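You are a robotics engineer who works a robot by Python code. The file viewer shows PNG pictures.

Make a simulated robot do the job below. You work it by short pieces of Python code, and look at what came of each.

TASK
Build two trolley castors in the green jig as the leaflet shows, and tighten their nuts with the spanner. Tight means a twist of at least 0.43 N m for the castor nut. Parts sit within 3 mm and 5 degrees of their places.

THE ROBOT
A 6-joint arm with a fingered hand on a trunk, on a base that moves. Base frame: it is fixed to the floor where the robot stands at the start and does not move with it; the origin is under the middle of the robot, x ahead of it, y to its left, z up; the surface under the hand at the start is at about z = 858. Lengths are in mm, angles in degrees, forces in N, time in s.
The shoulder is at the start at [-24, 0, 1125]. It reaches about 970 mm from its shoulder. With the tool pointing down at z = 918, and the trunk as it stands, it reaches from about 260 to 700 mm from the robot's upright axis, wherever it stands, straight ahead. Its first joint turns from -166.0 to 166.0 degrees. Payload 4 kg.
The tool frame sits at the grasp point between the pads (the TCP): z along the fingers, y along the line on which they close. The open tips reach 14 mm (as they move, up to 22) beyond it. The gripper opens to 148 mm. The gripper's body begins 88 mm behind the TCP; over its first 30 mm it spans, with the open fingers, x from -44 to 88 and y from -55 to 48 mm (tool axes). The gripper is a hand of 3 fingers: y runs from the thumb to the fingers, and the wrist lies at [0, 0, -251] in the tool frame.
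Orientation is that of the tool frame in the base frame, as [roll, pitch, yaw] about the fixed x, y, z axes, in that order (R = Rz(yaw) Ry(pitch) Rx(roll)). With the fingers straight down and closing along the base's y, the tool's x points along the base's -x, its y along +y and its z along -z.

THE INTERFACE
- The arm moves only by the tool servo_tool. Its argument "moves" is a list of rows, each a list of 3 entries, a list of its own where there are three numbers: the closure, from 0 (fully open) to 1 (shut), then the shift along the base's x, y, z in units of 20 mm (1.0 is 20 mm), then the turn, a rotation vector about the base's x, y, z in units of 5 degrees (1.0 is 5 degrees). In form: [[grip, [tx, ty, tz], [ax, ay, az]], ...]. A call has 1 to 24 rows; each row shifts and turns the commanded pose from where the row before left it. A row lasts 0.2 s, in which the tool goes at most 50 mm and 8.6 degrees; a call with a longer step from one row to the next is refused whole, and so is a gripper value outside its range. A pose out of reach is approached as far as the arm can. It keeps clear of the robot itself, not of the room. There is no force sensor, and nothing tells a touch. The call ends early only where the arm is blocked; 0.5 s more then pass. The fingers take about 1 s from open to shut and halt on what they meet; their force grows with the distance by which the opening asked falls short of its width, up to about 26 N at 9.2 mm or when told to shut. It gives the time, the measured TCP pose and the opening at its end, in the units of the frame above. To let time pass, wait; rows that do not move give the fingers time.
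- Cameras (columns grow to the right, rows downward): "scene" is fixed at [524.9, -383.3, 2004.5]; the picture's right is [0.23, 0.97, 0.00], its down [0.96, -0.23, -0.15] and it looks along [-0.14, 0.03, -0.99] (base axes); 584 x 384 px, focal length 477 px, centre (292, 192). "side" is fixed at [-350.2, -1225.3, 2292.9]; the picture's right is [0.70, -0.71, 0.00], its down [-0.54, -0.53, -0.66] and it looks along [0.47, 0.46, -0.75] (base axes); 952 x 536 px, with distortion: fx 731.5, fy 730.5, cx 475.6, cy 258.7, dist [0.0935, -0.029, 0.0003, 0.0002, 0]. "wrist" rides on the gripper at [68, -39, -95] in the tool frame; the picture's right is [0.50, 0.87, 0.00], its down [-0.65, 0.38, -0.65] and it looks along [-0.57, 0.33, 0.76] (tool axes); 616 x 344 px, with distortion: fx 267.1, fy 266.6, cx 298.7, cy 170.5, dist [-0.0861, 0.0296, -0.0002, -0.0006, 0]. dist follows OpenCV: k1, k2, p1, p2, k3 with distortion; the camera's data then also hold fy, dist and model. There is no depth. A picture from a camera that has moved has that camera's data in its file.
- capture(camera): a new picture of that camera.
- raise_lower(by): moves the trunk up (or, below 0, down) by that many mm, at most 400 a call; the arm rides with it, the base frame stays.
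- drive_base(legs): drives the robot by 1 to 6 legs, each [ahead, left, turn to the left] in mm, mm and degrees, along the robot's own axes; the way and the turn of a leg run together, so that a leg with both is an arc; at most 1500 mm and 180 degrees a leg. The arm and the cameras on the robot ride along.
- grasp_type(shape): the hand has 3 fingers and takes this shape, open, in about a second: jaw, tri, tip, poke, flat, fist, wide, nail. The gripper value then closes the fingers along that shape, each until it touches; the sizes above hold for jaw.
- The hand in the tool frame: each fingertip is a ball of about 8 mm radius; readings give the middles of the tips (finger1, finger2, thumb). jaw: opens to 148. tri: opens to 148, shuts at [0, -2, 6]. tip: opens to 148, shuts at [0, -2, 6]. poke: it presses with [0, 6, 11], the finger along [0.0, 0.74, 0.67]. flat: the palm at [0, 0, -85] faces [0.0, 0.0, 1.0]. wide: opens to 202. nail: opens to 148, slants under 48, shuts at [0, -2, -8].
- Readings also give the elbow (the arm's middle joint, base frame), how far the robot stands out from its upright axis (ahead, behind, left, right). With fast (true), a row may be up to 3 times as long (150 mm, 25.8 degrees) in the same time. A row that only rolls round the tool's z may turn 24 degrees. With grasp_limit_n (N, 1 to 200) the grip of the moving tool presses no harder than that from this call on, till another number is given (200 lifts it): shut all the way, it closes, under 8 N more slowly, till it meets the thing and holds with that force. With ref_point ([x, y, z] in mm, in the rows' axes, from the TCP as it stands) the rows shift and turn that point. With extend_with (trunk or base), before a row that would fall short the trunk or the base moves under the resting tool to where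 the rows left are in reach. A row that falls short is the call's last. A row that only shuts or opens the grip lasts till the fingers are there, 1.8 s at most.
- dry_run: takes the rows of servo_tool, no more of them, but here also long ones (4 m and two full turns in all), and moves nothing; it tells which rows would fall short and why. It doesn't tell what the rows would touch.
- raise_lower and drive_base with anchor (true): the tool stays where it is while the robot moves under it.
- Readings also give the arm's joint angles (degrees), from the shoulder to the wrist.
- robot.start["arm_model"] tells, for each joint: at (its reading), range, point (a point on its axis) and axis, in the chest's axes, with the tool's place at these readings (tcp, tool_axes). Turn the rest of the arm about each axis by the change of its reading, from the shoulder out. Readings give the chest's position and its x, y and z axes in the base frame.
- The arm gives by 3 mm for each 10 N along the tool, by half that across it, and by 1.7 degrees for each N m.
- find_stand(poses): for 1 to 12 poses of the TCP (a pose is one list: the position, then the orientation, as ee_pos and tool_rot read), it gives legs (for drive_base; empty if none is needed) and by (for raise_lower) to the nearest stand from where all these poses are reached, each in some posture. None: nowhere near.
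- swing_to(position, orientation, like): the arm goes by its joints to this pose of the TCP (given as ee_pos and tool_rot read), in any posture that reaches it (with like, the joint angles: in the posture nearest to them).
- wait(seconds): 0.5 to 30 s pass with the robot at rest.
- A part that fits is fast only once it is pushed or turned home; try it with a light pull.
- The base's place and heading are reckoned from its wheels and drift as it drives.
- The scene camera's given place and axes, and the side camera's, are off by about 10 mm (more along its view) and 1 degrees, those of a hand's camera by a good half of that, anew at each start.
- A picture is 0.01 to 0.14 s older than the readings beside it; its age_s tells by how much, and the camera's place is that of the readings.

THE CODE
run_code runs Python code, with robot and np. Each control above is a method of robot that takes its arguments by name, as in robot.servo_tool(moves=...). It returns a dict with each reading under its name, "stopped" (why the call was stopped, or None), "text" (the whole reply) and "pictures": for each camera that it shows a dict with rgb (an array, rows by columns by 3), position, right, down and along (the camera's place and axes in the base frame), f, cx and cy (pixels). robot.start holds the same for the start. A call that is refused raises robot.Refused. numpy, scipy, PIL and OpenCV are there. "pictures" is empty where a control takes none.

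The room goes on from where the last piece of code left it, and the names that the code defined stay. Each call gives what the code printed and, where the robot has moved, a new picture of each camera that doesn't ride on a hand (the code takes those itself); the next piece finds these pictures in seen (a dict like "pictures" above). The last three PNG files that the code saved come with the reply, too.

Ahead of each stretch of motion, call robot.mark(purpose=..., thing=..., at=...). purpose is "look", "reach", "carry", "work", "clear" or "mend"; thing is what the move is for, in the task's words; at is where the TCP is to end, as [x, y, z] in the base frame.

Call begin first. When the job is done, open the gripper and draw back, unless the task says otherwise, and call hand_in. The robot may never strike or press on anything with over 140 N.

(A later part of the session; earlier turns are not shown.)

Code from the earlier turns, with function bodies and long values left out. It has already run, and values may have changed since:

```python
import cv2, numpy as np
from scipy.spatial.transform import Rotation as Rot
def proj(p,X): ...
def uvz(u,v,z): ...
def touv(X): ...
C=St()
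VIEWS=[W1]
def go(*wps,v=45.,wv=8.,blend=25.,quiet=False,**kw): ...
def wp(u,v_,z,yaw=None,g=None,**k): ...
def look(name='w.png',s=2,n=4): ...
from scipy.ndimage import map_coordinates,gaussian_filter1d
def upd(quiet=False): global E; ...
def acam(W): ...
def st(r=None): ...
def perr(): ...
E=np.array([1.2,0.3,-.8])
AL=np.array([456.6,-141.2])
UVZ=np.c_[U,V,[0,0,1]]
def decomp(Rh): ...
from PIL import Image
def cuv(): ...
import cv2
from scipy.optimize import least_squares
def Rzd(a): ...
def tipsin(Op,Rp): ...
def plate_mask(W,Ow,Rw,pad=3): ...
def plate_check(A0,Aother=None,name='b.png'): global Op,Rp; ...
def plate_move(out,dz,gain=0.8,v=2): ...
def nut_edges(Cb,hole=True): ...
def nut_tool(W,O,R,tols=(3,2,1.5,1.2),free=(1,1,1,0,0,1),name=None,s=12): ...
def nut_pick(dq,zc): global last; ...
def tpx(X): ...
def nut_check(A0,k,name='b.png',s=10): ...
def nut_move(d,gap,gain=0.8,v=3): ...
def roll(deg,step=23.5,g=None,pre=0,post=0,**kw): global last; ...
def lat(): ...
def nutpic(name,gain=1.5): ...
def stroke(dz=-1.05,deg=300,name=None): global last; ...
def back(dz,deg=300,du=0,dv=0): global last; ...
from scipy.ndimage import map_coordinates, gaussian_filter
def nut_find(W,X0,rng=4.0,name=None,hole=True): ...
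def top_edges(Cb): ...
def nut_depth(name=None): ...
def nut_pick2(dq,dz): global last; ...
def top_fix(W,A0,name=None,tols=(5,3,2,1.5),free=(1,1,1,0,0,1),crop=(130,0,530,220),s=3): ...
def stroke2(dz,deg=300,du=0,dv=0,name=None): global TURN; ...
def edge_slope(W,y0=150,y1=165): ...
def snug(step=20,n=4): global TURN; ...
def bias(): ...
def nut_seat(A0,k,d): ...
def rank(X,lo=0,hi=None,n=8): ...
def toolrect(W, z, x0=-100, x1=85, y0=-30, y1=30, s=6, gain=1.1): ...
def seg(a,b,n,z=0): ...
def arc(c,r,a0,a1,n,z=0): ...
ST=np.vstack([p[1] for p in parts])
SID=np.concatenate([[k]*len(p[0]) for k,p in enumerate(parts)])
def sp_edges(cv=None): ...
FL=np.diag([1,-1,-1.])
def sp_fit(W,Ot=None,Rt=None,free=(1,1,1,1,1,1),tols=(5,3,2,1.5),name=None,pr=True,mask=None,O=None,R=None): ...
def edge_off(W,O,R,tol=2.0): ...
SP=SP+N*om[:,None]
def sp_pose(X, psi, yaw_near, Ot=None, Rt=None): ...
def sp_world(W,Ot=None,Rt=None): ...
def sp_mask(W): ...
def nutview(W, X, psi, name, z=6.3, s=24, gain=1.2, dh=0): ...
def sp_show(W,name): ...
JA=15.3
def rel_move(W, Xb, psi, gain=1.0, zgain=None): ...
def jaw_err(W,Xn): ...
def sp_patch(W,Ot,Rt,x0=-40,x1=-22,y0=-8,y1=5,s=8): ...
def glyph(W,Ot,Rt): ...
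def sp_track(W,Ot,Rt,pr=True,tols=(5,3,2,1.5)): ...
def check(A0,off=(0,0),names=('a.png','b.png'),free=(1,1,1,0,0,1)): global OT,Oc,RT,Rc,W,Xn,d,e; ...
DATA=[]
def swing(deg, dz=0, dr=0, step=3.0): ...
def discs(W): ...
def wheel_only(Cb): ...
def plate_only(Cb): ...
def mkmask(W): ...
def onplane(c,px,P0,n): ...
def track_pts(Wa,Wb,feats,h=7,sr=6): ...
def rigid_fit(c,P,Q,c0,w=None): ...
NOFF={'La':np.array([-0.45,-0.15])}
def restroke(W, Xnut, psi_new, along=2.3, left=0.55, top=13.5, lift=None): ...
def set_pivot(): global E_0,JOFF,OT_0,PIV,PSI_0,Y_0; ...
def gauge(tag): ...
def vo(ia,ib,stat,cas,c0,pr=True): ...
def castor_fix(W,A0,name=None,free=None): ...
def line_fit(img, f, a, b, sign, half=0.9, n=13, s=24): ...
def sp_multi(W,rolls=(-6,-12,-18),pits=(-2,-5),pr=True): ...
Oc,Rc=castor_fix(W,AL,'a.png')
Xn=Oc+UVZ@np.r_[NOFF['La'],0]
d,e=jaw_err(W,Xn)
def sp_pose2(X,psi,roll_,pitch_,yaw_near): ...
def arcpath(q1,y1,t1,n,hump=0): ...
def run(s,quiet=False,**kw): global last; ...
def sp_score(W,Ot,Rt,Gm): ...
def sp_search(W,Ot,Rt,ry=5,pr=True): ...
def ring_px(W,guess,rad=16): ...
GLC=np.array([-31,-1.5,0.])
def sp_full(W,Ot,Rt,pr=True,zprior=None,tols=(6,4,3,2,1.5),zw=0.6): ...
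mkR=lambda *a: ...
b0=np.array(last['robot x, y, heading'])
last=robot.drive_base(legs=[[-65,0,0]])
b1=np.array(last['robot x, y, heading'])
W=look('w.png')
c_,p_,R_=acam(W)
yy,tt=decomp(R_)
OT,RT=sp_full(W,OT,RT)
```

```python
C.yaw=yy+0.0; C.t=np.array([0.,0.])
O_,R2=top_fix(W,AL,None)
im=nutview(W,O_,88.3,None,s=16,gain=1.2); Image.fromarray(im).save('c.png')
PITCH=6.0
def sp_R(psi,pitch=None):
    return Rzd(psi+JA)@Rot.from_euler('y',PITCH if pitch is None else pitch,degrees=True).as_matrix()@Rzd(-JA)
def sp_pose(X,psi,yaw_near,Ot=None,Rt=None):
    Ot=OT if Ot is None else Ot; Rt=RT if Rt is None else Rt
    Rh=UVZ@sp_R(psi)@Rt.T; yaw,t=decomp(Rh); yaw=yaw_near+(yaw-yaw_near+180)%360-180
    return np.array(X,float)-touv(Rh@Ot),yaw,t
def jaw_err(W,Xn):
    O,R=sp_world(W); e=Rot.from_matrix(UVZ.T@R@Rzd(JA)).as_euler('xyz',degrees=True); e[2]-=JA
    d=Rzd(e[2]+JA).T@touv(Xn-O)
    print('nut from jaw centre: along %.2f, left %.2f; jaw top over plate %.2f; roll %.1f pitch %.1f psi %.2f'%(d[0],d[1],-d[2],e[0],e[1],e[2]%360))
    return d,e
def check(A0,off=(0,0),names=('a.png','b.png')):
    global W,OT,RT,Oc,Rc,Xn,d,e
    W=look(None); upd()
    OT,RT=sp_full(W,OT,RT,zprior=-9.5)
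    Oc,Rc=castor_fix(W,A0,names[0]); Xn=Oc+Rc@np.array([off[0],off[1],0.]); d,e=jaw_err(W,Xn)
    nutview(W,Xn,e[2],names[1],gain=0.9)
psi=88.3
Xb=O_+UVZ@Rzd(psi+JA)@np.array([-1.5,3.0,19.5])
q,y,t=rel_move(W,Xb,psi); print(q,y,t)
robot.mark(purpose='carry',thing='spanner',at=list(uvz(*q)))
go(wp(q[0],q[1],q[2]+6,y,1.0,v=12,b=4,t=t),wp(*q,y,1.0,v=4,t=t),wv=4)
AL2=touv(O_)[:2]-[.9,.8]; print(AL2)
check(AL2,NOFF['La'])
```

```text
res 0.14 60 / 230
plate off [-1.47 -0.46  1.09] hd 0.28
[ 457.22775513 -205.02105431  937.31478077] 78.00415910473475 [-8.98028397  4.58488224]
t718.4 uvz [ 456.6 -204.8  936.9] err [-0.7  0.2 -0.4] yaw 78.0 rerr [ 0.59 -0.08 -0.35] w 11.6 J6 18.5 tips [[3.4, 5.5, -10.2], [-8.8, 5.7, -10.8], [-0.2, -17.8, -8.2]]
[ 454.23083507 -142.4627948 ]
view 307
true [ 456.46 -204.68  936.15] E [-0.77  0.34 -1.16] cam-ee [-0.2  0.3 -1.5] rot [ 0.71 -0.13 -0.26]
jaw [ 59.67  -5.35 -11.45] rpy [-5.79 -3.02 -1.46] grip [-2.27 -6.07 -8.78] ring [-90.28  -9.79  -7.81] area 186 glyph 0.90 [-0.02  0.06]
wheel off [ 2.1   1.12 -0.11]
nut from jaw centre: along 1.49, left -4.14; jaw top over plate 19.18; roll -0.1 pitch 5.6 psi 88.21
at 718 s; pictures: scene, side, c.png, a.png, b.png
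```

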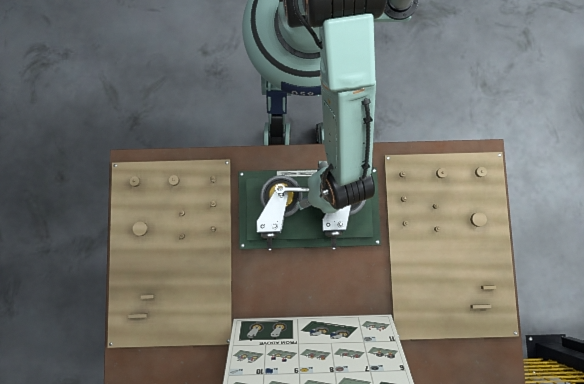

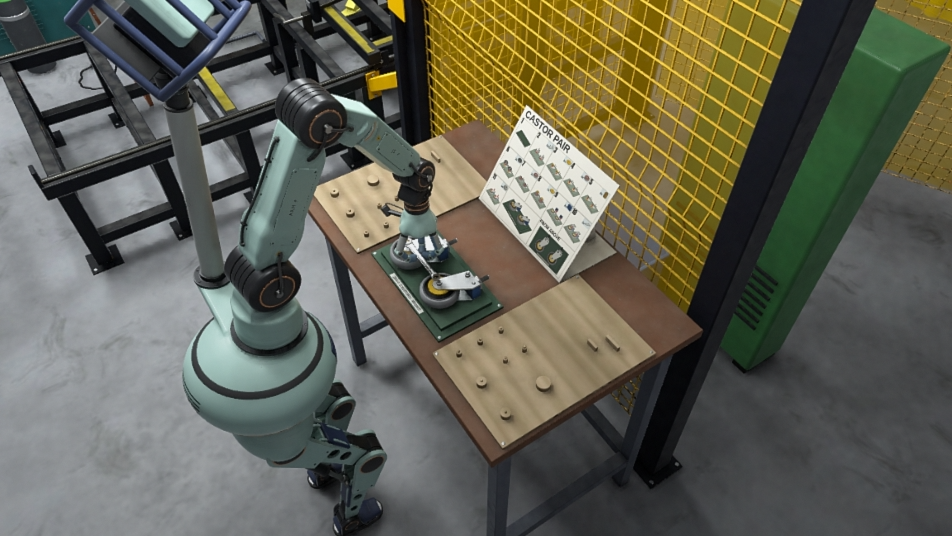

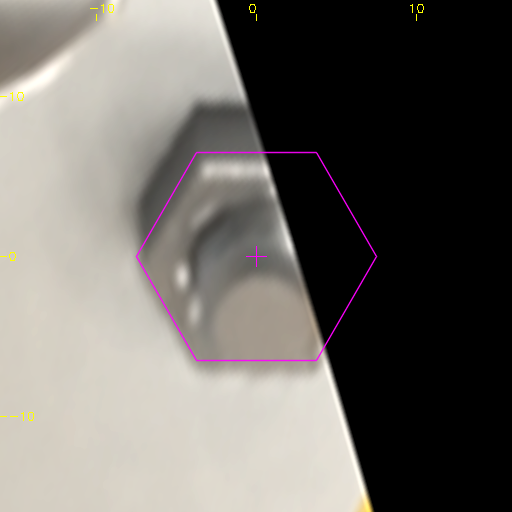

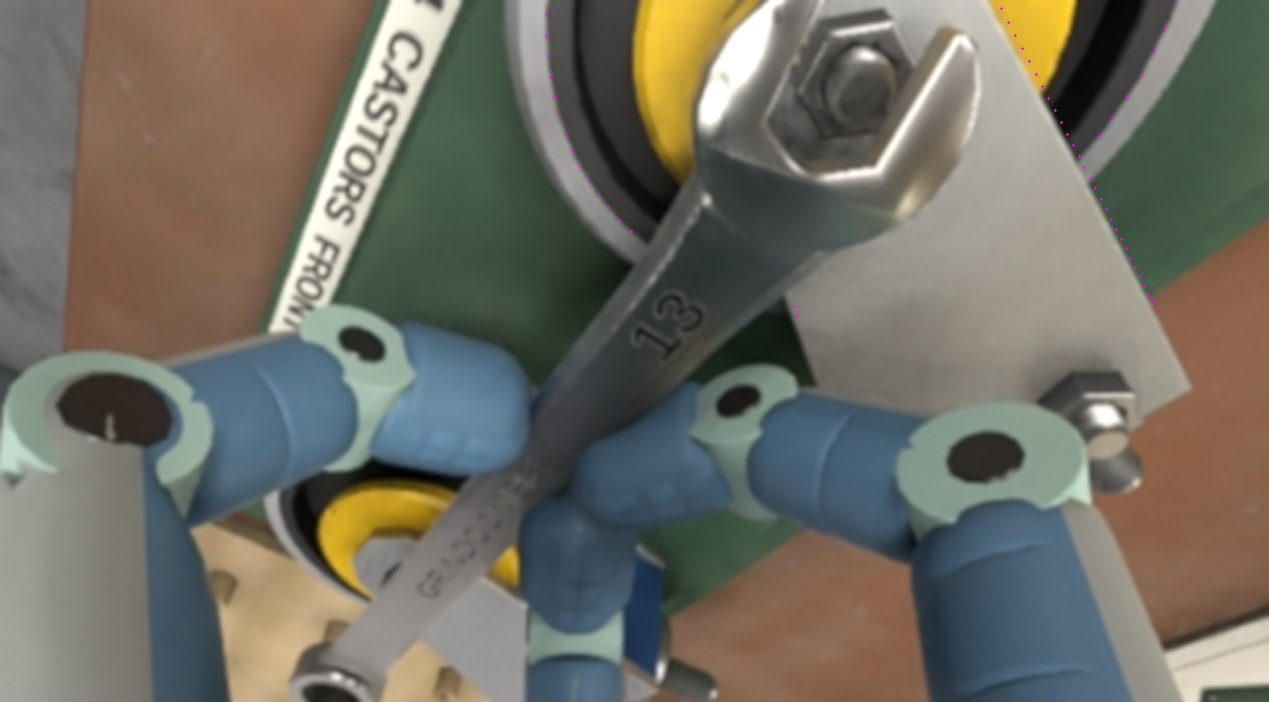

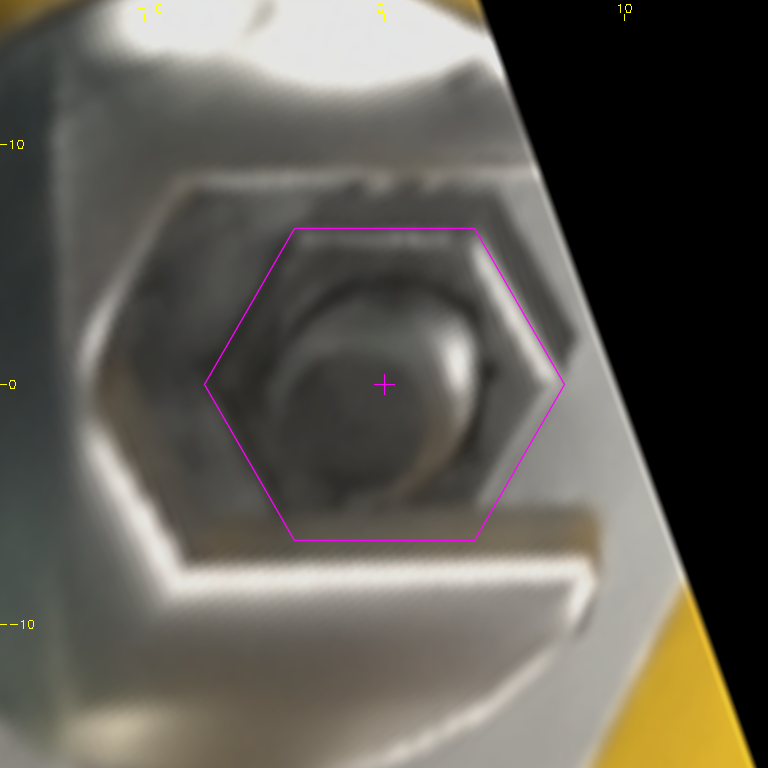

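```python
AL2=np.array([455.4,-142.1])
def hover(psi,along=3.3,left=0.55,top=13.3):
    Xb=Xn+UVZ@Rzd(psi+JA)@np.array([-along,-left,top])
    q,y,t=rel_move(W,Xb,psi); print('move',(q-cuv()).round(2),round(y-C.yaw,2),(t-C.t).round(2))
    mid=cuv()+(q-cuv())*np.array([0.95,0.95,0.35])
    go(wp(*mid,y,1.0,v=3.5,b=2,t=t),wp(*q,y,1.0,v=2.5,t=t))
hover(88.0)
check(AL2,NOFF['La'])
```

```text
move [ 4.74 -0.7  -5.45] -0.24 [-0.39  0.04]
t719.3 uvz [ 461.2 -204.5  930.6] err [-0.8  1.3 -1.3] yaw 77.8 rerr [ 0.6  -0.09 -0.03] w 11.6 J6 19.6 tips [[3.4, 5.5, -10.2], [-8.8, 5.7, -10.8], [-0.2, -17.8, -8.2]]
view 308
true [ 461.35 -204.12  930.24] E [-0.62  1.61 -1.62] cam-ee [ 0.3  0.7 -0.7] rot [ 0.63 -0.11  0.02]
jaw [ 59.63  -5.19 -11.31] rpy [-5.43 -3.01 -1.52] grip [-2.32 -5.98 -8.64] ring [-90.32  -9.77  -7.7 ] area 189 glyph 0.89 [-0.03  0.1 ]
wheel off [1.33 1.59 0.07]
nut from jaw centre: along 2.87, left 0.21; jaw top over plate 12.43; roll 0.4 pitch 6.0 psi 88.23
at 719 s; pictures: scene, side, a.png, b.png
```

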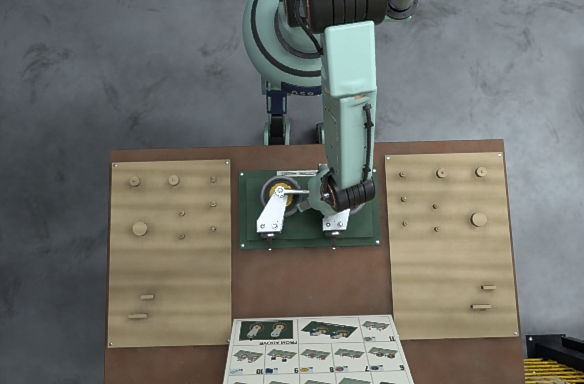

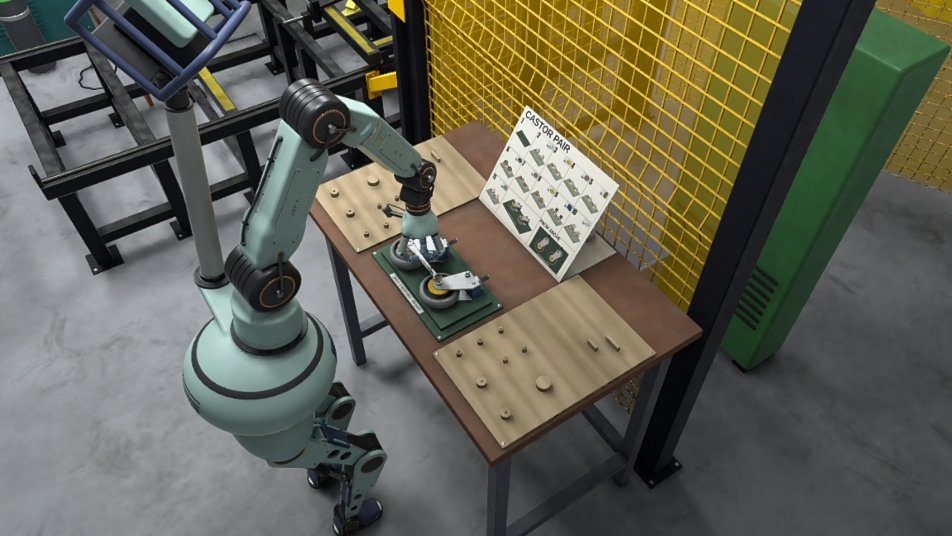

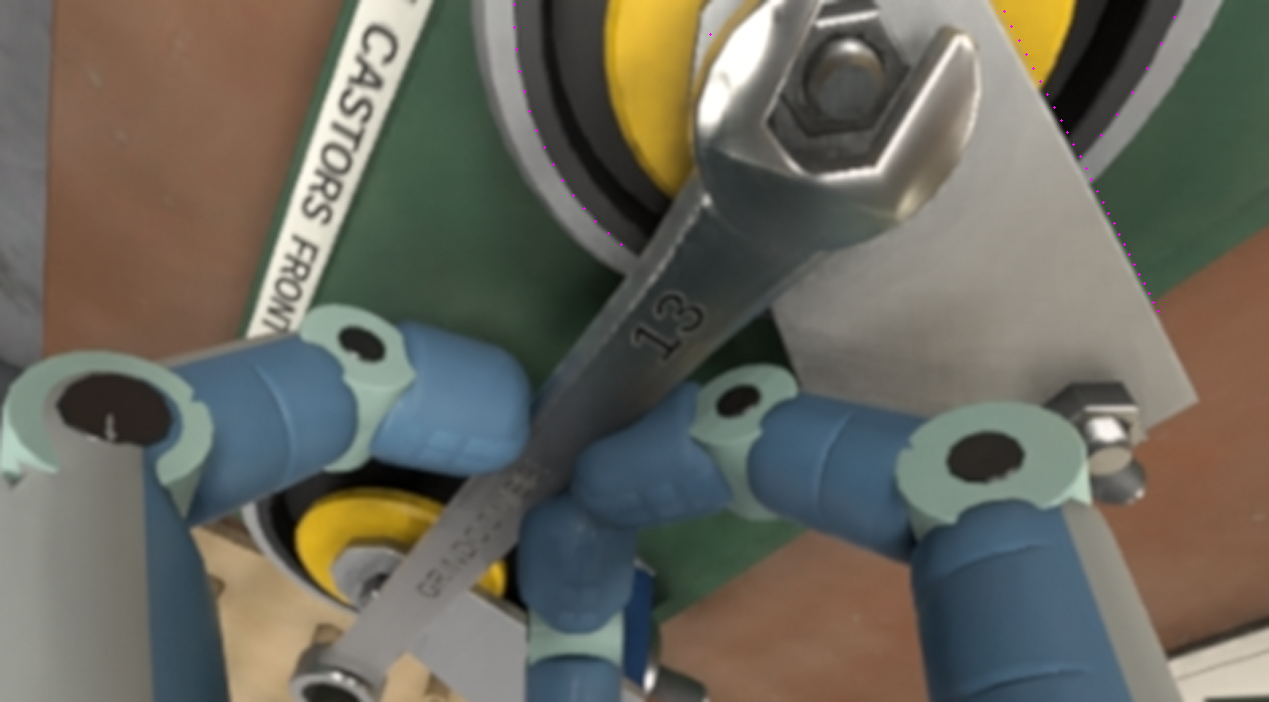

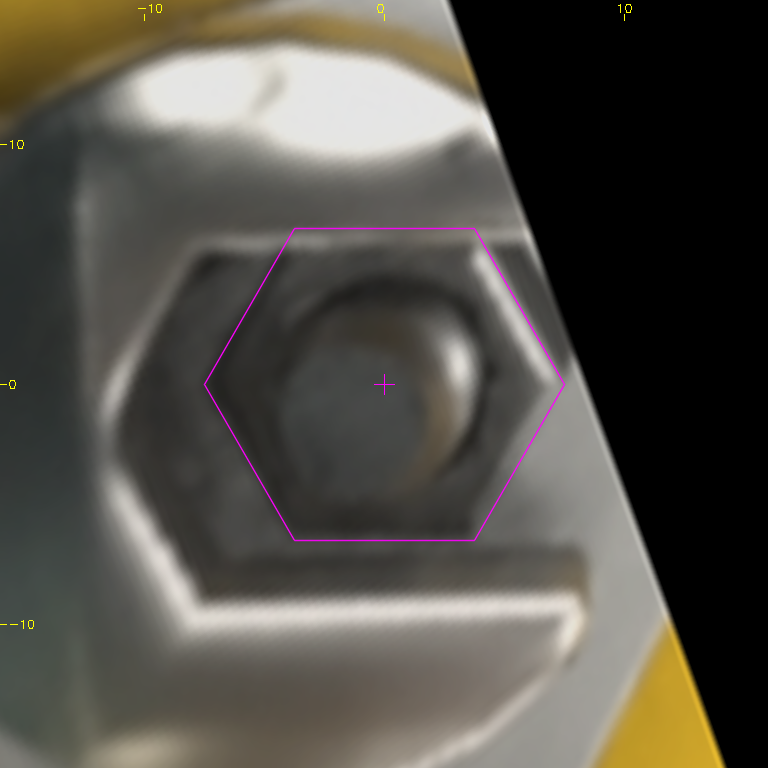

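```python
def drop(dz,along=0,left=0):
    dd=Rzd(e[2]+JA)@np.array([along,left,0]); q=cuv()+dd
    if np.hypot(along,left)>0.5: go(wp(*q,C.yaw,1.0,v=2,b=0),wp(*(q+[0,0,-dz]),C.yaw,1.0,v=1.1))
    else: go(wp(*(q+[0,0,-dz]),C.yaw,1.0,v=1.1))
robot.mark(purpose='work',thing='left castor axle nut',at=list(uvz(404,-108,925)))
drop(3.0,0,-0.25)
check(AL2,NOFF['La'])
```

```text
t720.3 uvz [ 461.9 -205.5  926. ] err [-0.3  0.1 -2.9] yaw 77.8 rerr [ 0.6  -0.09 -0.03] w 11.5 J6 19.5 tips [[3.4, 5.5, -10.2], [-9.4, 4.9, -11.0], [-0.2, -17.8, -8.2]]
view 309
true [ 462.38 -205.41  926.67] E [ 0.17  0.26 -2.2 ] cam-ee [0.9 0.3 1.3] rot [ 0.62 -0.19 -0.05]
jaw [ 59.69  -5.53 -11.45] rpy [-5.12 -3.19 -1.25] grip [-2.25 -6.03 -8.58] ring [-90.26  -9.39  -7.36] area 185 glyph 0.89 [-0.02  0.07]
wheel off [ 1.37  1.41 -0.41]
nut from jaw centre: along 4.03, left 0.69; jaw top over plate 9.48; roll 0.6 pitch 5.7 psi 88.39
at 720 s; pictures: scene, side, a.png, b.png
```

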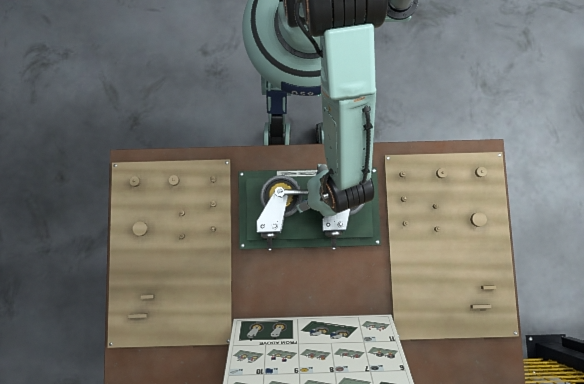

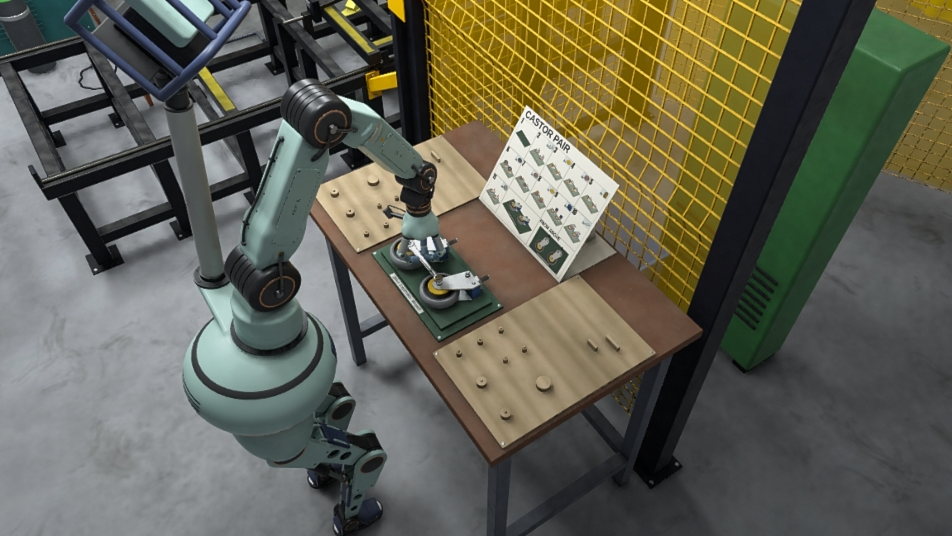

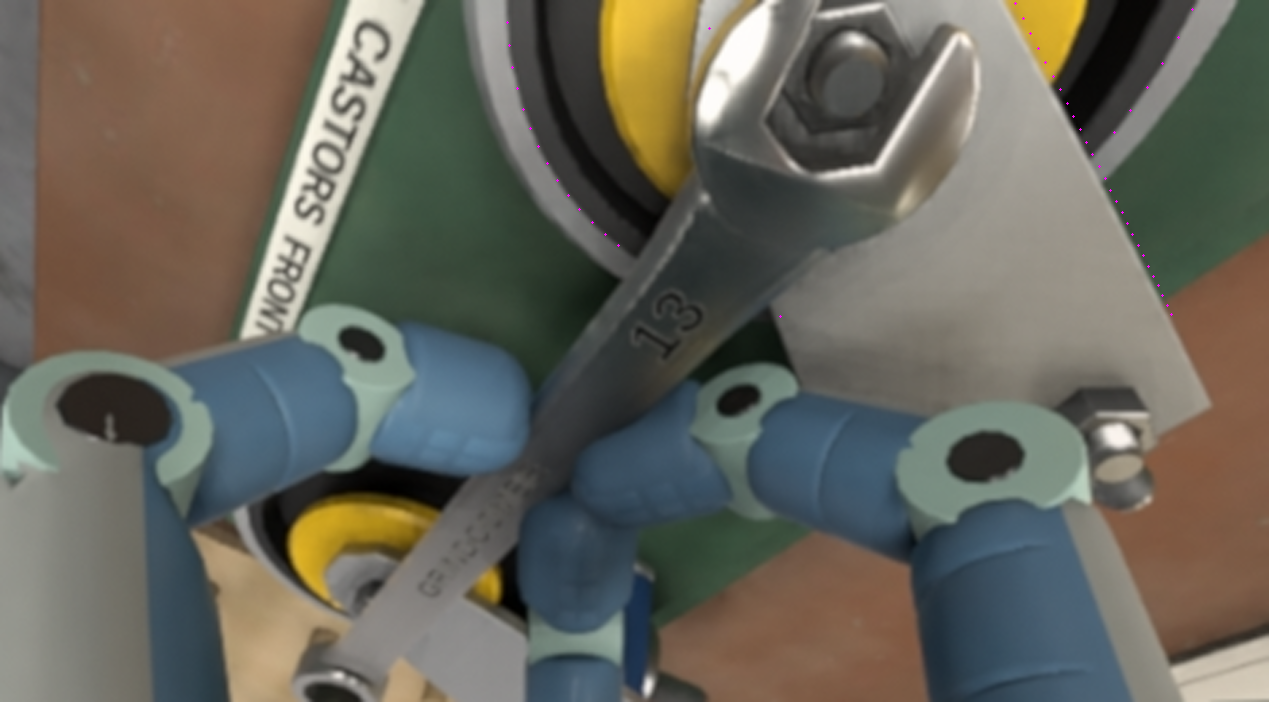

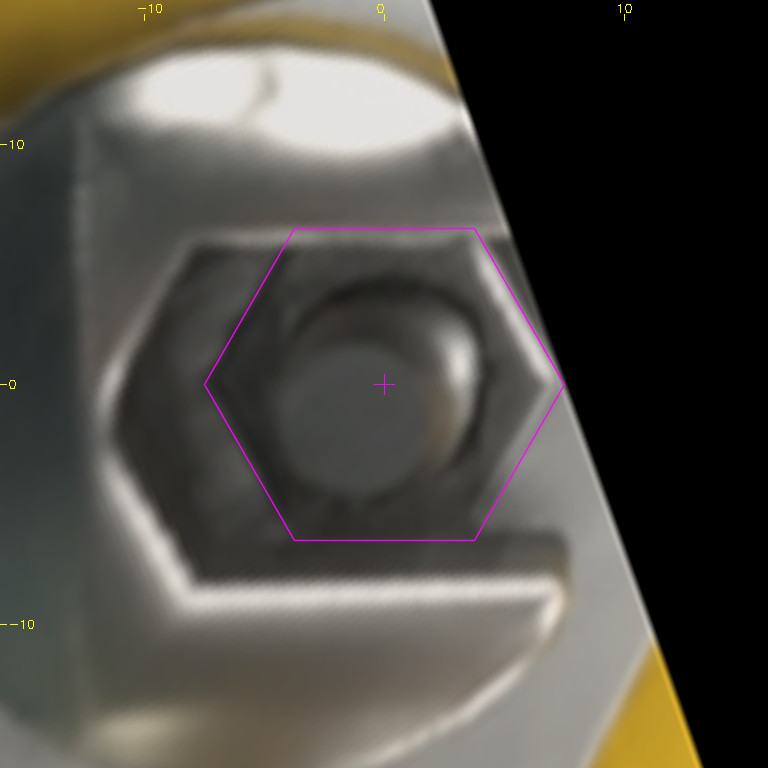

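```python
def seat(top=6.7,along=1.6):
    dd=Rzd(e[2]+JA)@np.array([d[0]-along,0,0]); dd[2]=top+d[2]
    go(wp(*(cuv()+dd),C.yaw,1.0,v=1.4))
def discs(W):
    G=W['rgb'].astype(float); out=[]
    for (x,y,rx,ry) in ((373,149,11,9),(234,127,11,9),(465,170,19,14),(142,152,25,17)):
        g=G[y-ry:y+ry+1,x-rx:x+rx+1,1]; Y,X=np.mgrid[y-ry:y+ry+1,x-rx:x+rx+1]
        m=((X-x)/rx)**2+((Y-y)/ry)**2<=1; hi=np.percentile(g[m],85); lo=np.percentile(g[m],15)
        w=np.clip((hi-g)/(hi-lo)*2-0.5,0,1)*m; out+= [(w*X).sum()/w.sum(),(w*Y).sum()/w.sum()]
    return np.array(out)
def gauge(tag):
    c_,p_,R_=acam(W)
    r=cuv()-PIV; L=np.hypot(*r[:2]); tan=np.array([r[1],-r[0],0])/L; rad=np.r_[r[:2]/L,0]
    give=-(E-E_0)@tan; Ev=touv(p_-Xn)-r
    ee=Rot.from_matrix(FL@RT).as_euler('xyz',degrees=True); e0=Rot.from_matrix(FL@OT_0[1]).as_euler('xyz',degrees=True)
    g1=OT+RT@[-62,-0.9,0.5]; er=perr()[1]
    row=dict(tag=tag,cmd=Y_0-C.yaw,span=(PSI_0-e[2]+180)%360-180,give=give,lag=-Ev@tan,rad=Ev@rad,dz=Ev[2],perp=g1[1]-.38*(g1[2]+9),twist=ee[2]-e0[2],rz=er[2],view=len(VIEWS)-1)
    DATA.append(row); print({k:(round(float(v),2) if not isinstance(v,str) else v) for k,v in row.items()},discs(W).round(2))
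seat()
check(AL2,NOFF['La']); set_pivot(); gauge('La3 seated')
if abs(d[2])<7.8 and abs(e[0])<4:
    swing(8,step=2)
    check(AL2,NOFF['La']); gauge('La3')
```

```text
t721.2 uvz [ 461.2 -202.8  925.4] err [-0.5  0.5 -0.7] yaw 77.8 rerr [ 0.6  -0.09 -0.03] w 11.5 J6 20.2 tips [[3.4, 5.5, -10.2], [-9.4, 4.9, -11.0], [-0.2, -17.8, -8.2]]
view 310
true [ 461.64 -201.96  925.31] E [ 0.01  1.34 -0.78] cam-ee [ 0.9  1.8 -0.2] rot [ 0.66 -0.25  0.05]
jaw [ 59.53  -5.75 -13.4 ] rpy [-5.03 -4.93 -1.09] grip [-2.29 -6.07 -8.65] ring [-90.24  -9.18  -4.77] area 171 glyph 0.89 [-0.01  0.04]
wheel off [1.85 1.97 0.55]
nut from jaw centre: along 0.76, left 0.04; jaw top over plate 9.16; roll 0.2 pitch 4.0 psi 88.48
{'tag': 'La3 seated', 'cmd': 0.0, 'span': 0.0, 'give': 0.0, 'lag': -0.0, 'rad': -0.0, 'dz': 0.0, 'perp': -6.21, 'twist': 0.0, 'rz': 0.05, 'view': 310.0} [372.68 147.58 233.65 126.84 464.21 168.73 143.18 151.24]
at 721 s; pictures: scene, side, a.png, b.png
```

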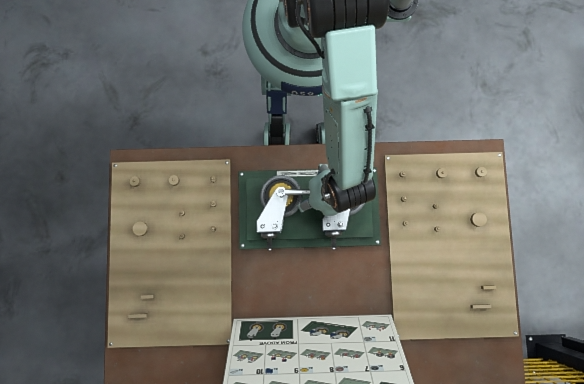

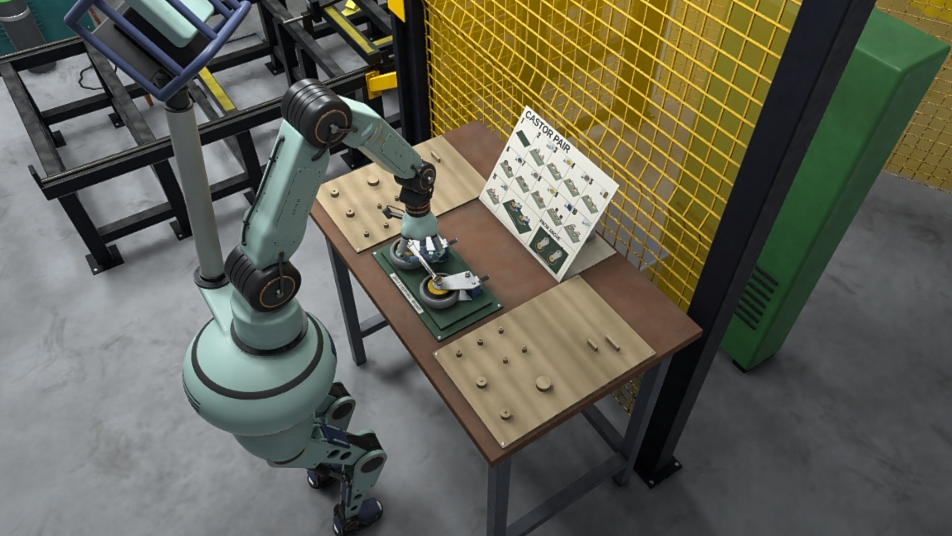

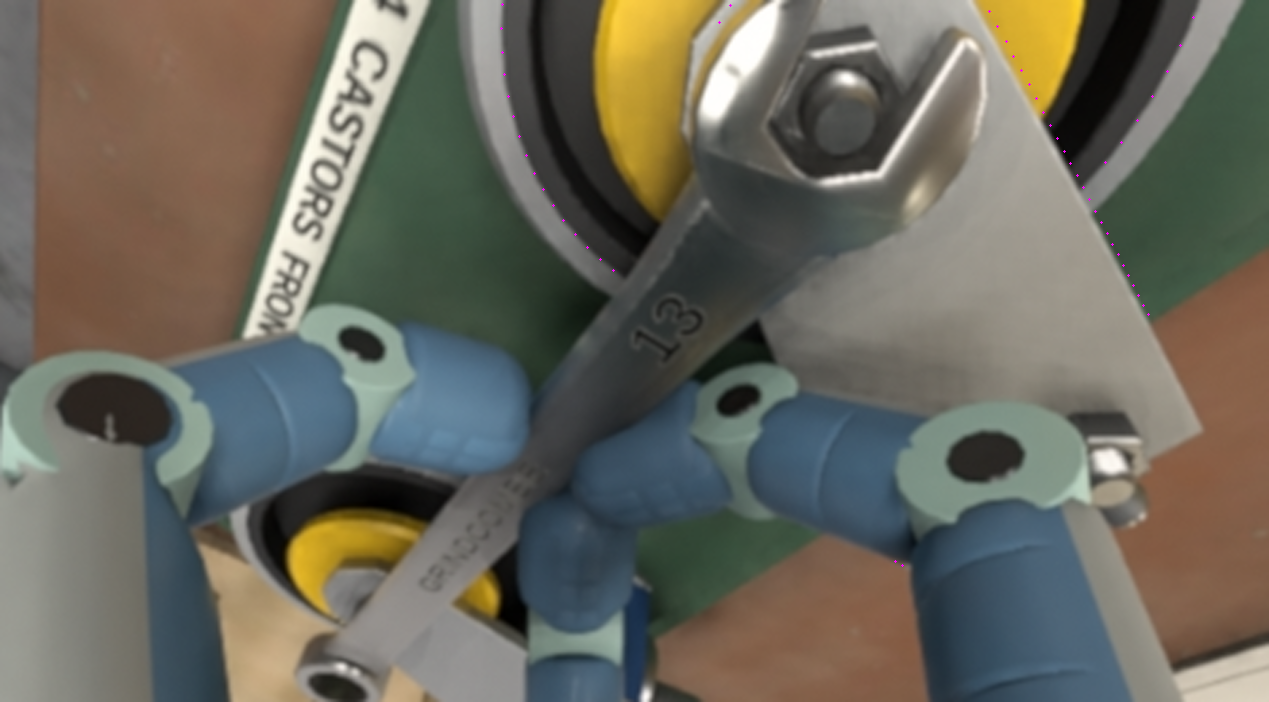

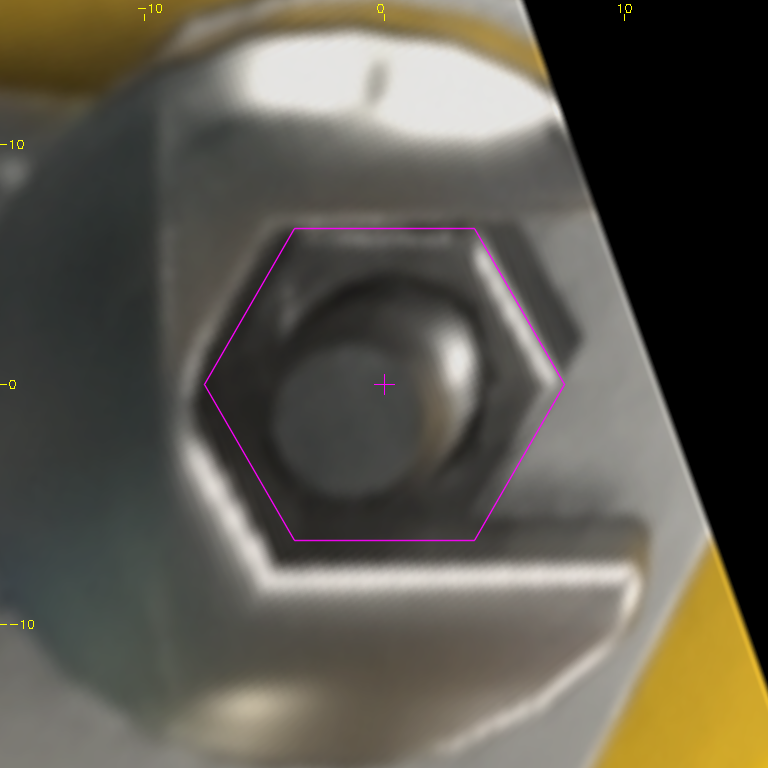

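```python
dd=Rzd(e[2]+JA)@np.array([-1.3,-0.5,0])
go(wp(*(cuv()+dd),C.yaw,1.0,v=0.8))
check(AL2,NOFF['La'])
```

```text
t721.8 uvz [ 461.8 -204.1  925.6] err [-0.6  0.3 -0.5] yaw 77.8 rerr [ 0.6  -0.09 -0.03] w 11.5 J6 19.9 tips [[3.4, 5.5, -10.2], [-9.4, 4.9, -11.0], [-0.2, -17.8, -8.2]]
view 311
true [ 461.87 -203.65  925.38] E [-0.56  0.79 -0.71] cam-ee [ 0.1  1.  -0.4] rot [ 0.64 -0.09 -0.08]
jaw [ 59.51  -5.83 -13.59] rpy [-5.03 -5.14 -0.99] grip [-2.3  -6.05 -8.61] ring [-90.24  -9.    -4.4 ] area 170 glyph 0.89 [-0.02  0.07]
wheel off [1.26 1.34 0.77]
nut from jaw centre: along 2.00, left 0.66; jaw top over plate 9.19; roll 0.3 pitch 3.8 psi 88.45
at 722 s; pictures: scene, side, a.png, b.png
```

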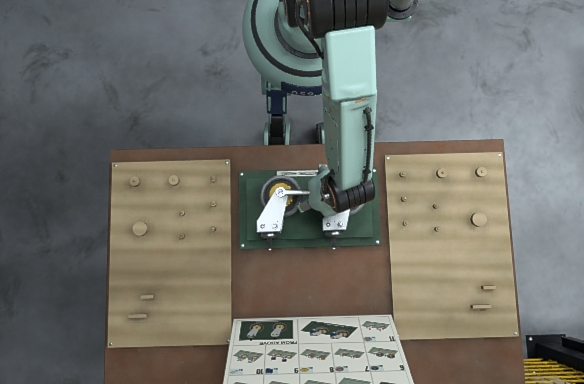

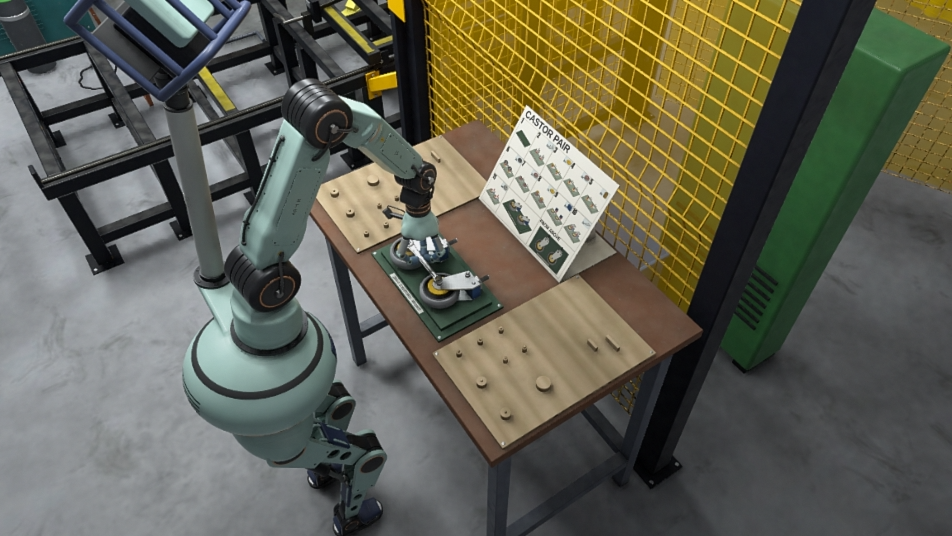

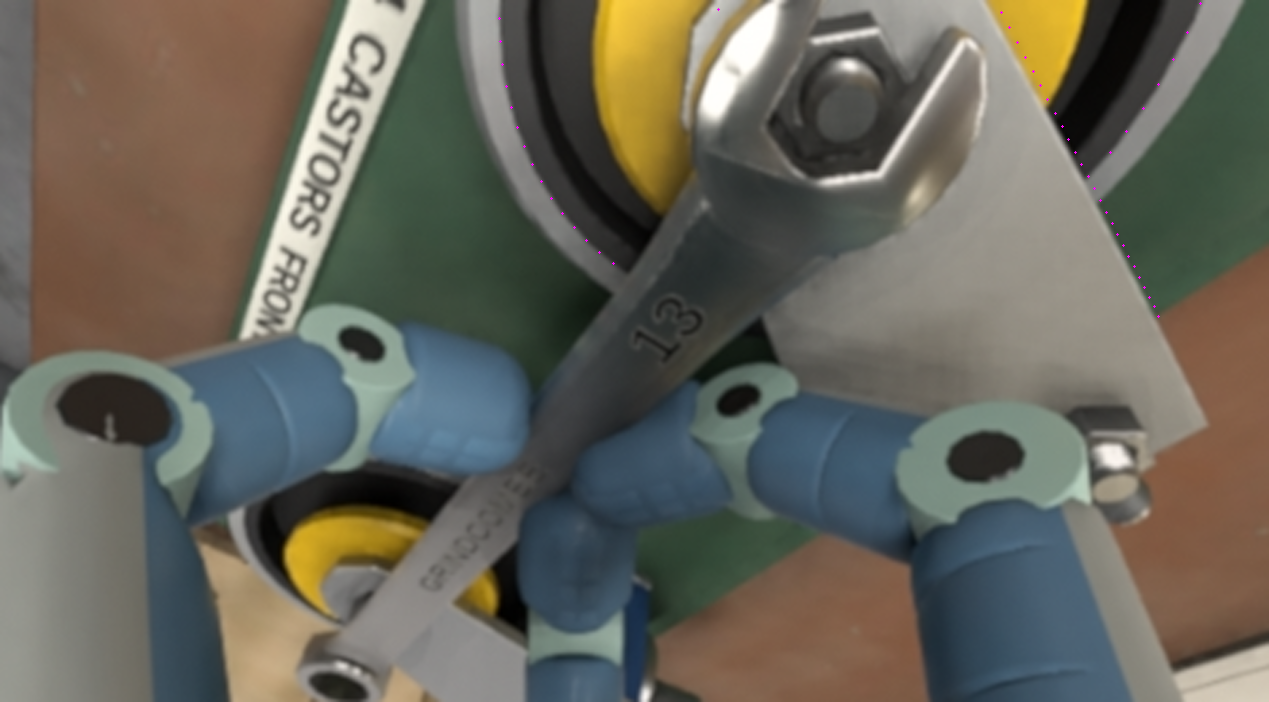

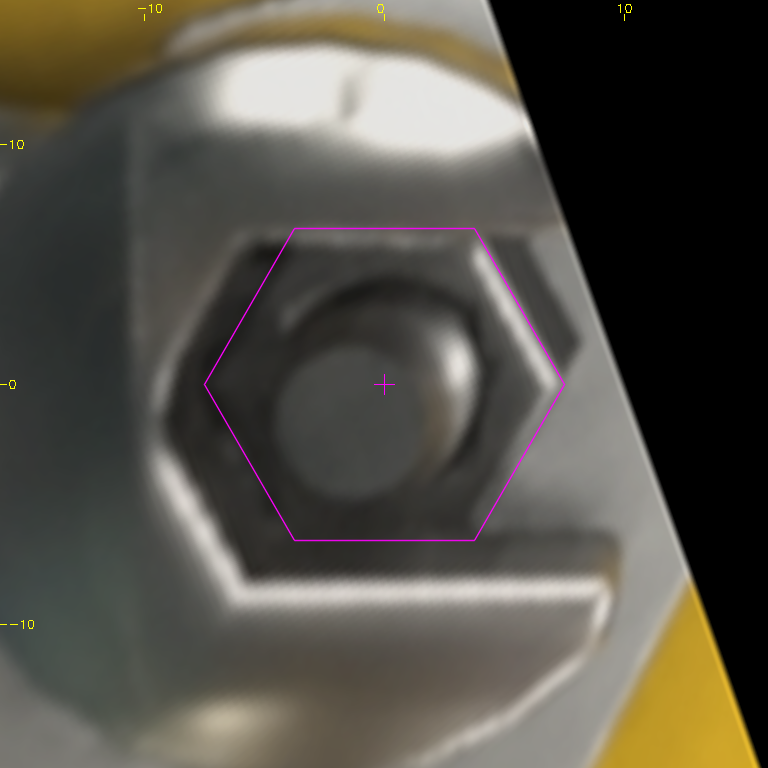

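```python
NOFF['La']=NOFF['La']+(Rzd(103.7)@np.array([0.1,-0.4,0]))[:2]; print(NOFF['La'])
def check(A0,off=(0,0),names=('a.png','b.png')):
    global W,OT,RT,Oc,Rc,Xn,d,e
    W=look(None); upd()
    OT,RT=sp_full(W,OT,RT,zprior=-9.7,zw=12)
    Oc,Rc=castor_fix(W,A0,names[0]); Xn=Oc+Rc@np.array([off[0],off[1],0.]); d,e=jaw_err(W,Xn)
    nutview(W,Xn,e[2],names[1],gain=1.1)
dd=Rzd(e[2]+JA)@np.array([-0.3,-0.85,0])
go(wp(*(cuv()+dd),C.yaw,1.0,v=0.3))
check(AL2,NOFF['La'])
```

```text
[-0.08506417  0.04189017]
t722.9 uvz [ 462.6 -205.   925.1] err [-0.7 -0.4 -1. ] yaw 77.8 rerr [ 0.6  -0.09 -0.03] w 11.5 J6 19.9 tips [[3.4, 5.5, -10.2], [-9.4, 4.9, -11.0], [-0.2, -17.8, -8.2]]
view 312
true [ 462.86 -203.74  925.13] E [-0.47  0.8  -0.95] cam-ee [0.4 2.5 0.1] rot [ 0.67 -0.19  0.02]
jaw [ 60.26  -6.73 -13.69] rpy [-4.24 -4.22 -0.75] grip [-1.62 -6.67 -9.69] ring [-89.63  -9.19  -6.91] area 180 glyph 0.90 [-0.04  0.01]
wheel off [1.15 1.33 0.08]
nut from jaw centre: along 1.46, left 0.52; jaw top over plate 9.71; roll 1.2 pitch 4.4 psi 88.86
at 723 s; pictures: scene, side, a.png, b.png
```

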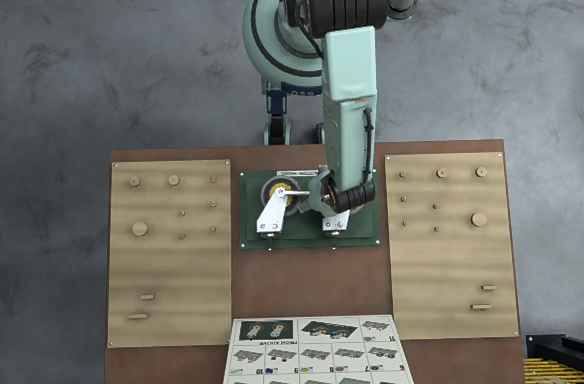

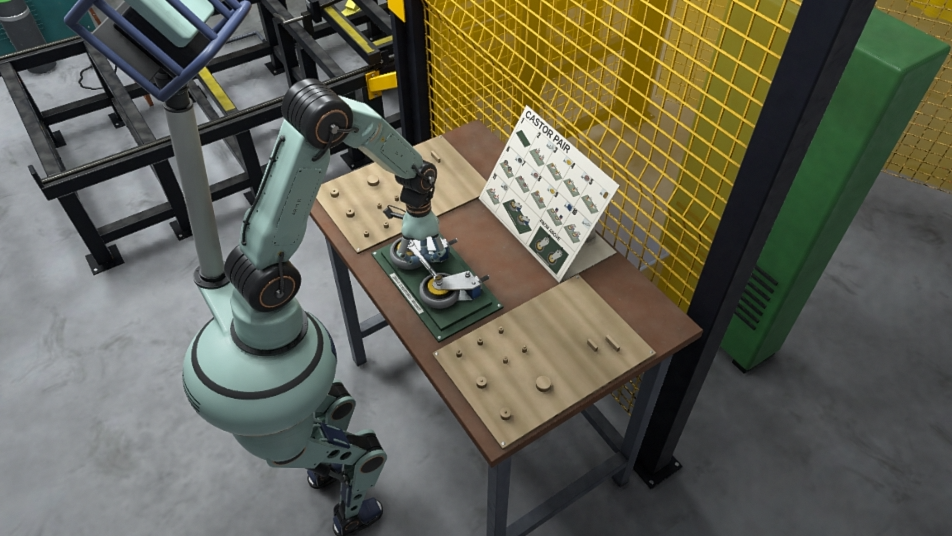

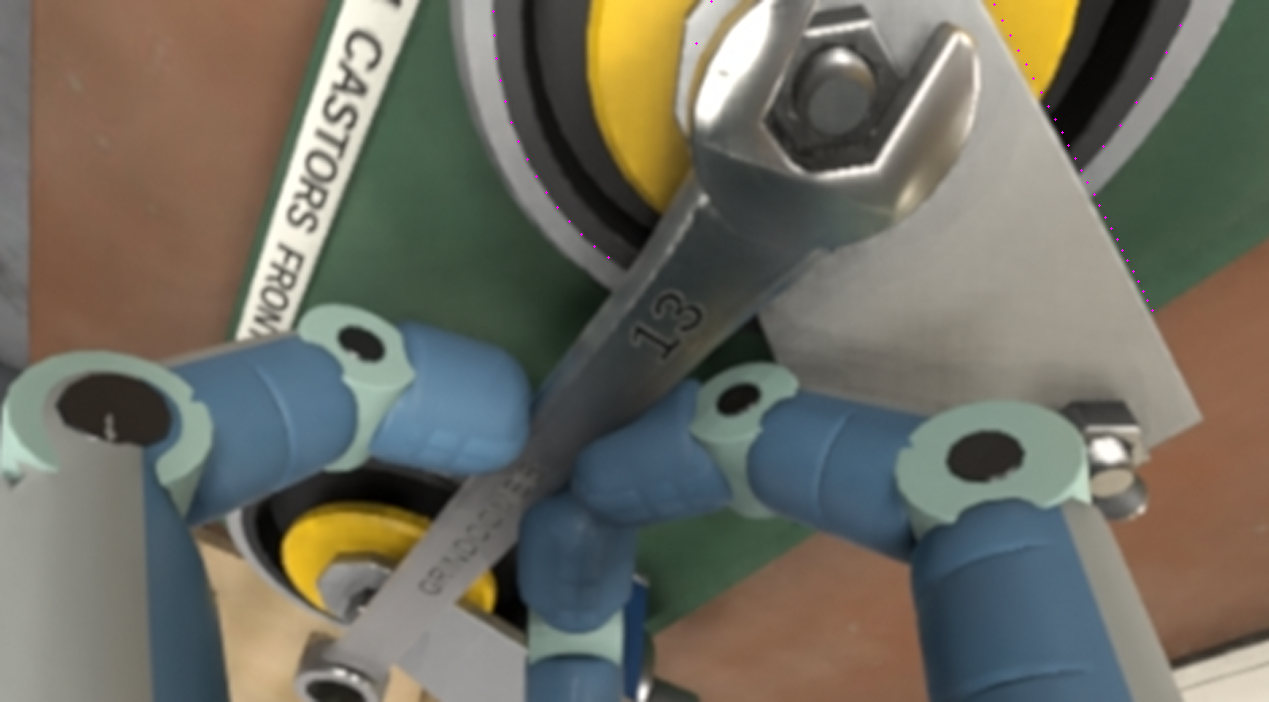

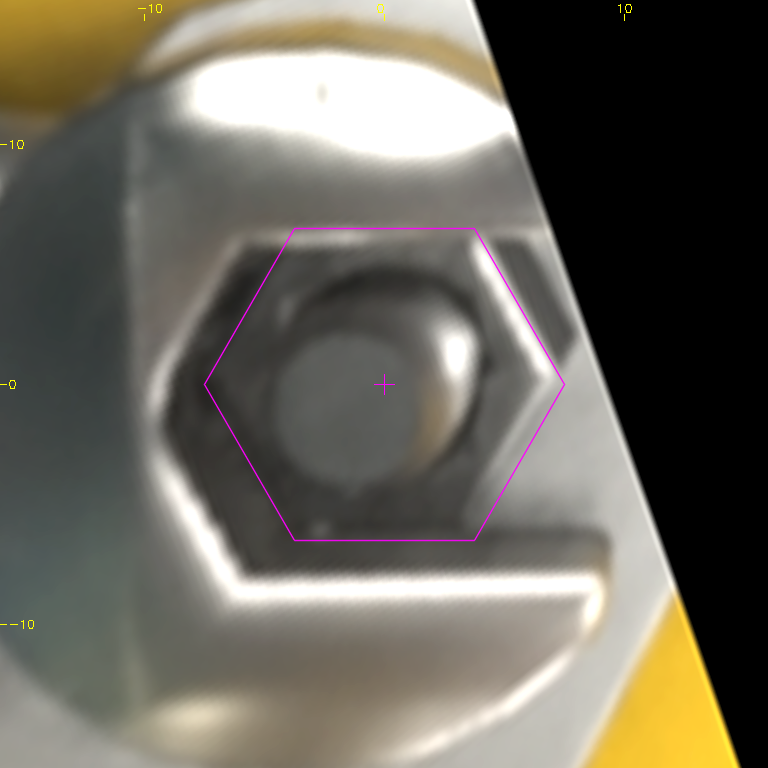

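```python
drop(2.8)
check(AL2,NOFF['La']); set_pivot(); gauge('La3 seated')
if abs(d[2])<8.0 and abs(e[0])<4:
    swing(8,step=2)
    check(AL2,NOFF['La']); gauge('La3')
```

```text
t723.8 uvz [ 463.7 -205.6  922.9] err [ 0.4 -1.  -0.4] yaw 77.8 rerr [ 0.6  -0.09 -0.03] w 11.1 J6 19.9 tips [[3.1, 5.9, -8.3], [-9.4, 4.9, -11.0], [-0.2, -17.8, -8.2]]
view 313
true [ 464.3 -205.   923.2] E [ 0.98 -0.47 -0.09] cam-ee [1.2 1.2 0.6] rot [ 0.69 -0.12 -0.04]
jaw [ 60.07  -7.86 -16.  ] rpy [-4.37 -6.37  0.22] grip [-1.6  -6.77 -9.68] ring [-89.48  -7.83  -3.6 ] area 166 glyph 0.91 [-0.04 -0.02]
wheel off [1.87 0.31 0.09]
nut from jaw centre: along 1.48, left 0.33; jaw top over plate 10.18; roll 0.7 pitch 2.2 psi 89.57
{'tag': 'La3 seated', 'cmd': 0.0, 'span': 0.0, 'give': 0.0, 'lag': 0.0, 'rad': 0.0, 'dz': 0.0, 'perp': -6.51, 'twist': 0.0, 'rz': -0.04, 'view': 313.0} [372.74 146.9  233.49 126.73 464.17 168.4  143.08 151.24]
at 724 s; pictures: scene, side, a.png, b.png
```

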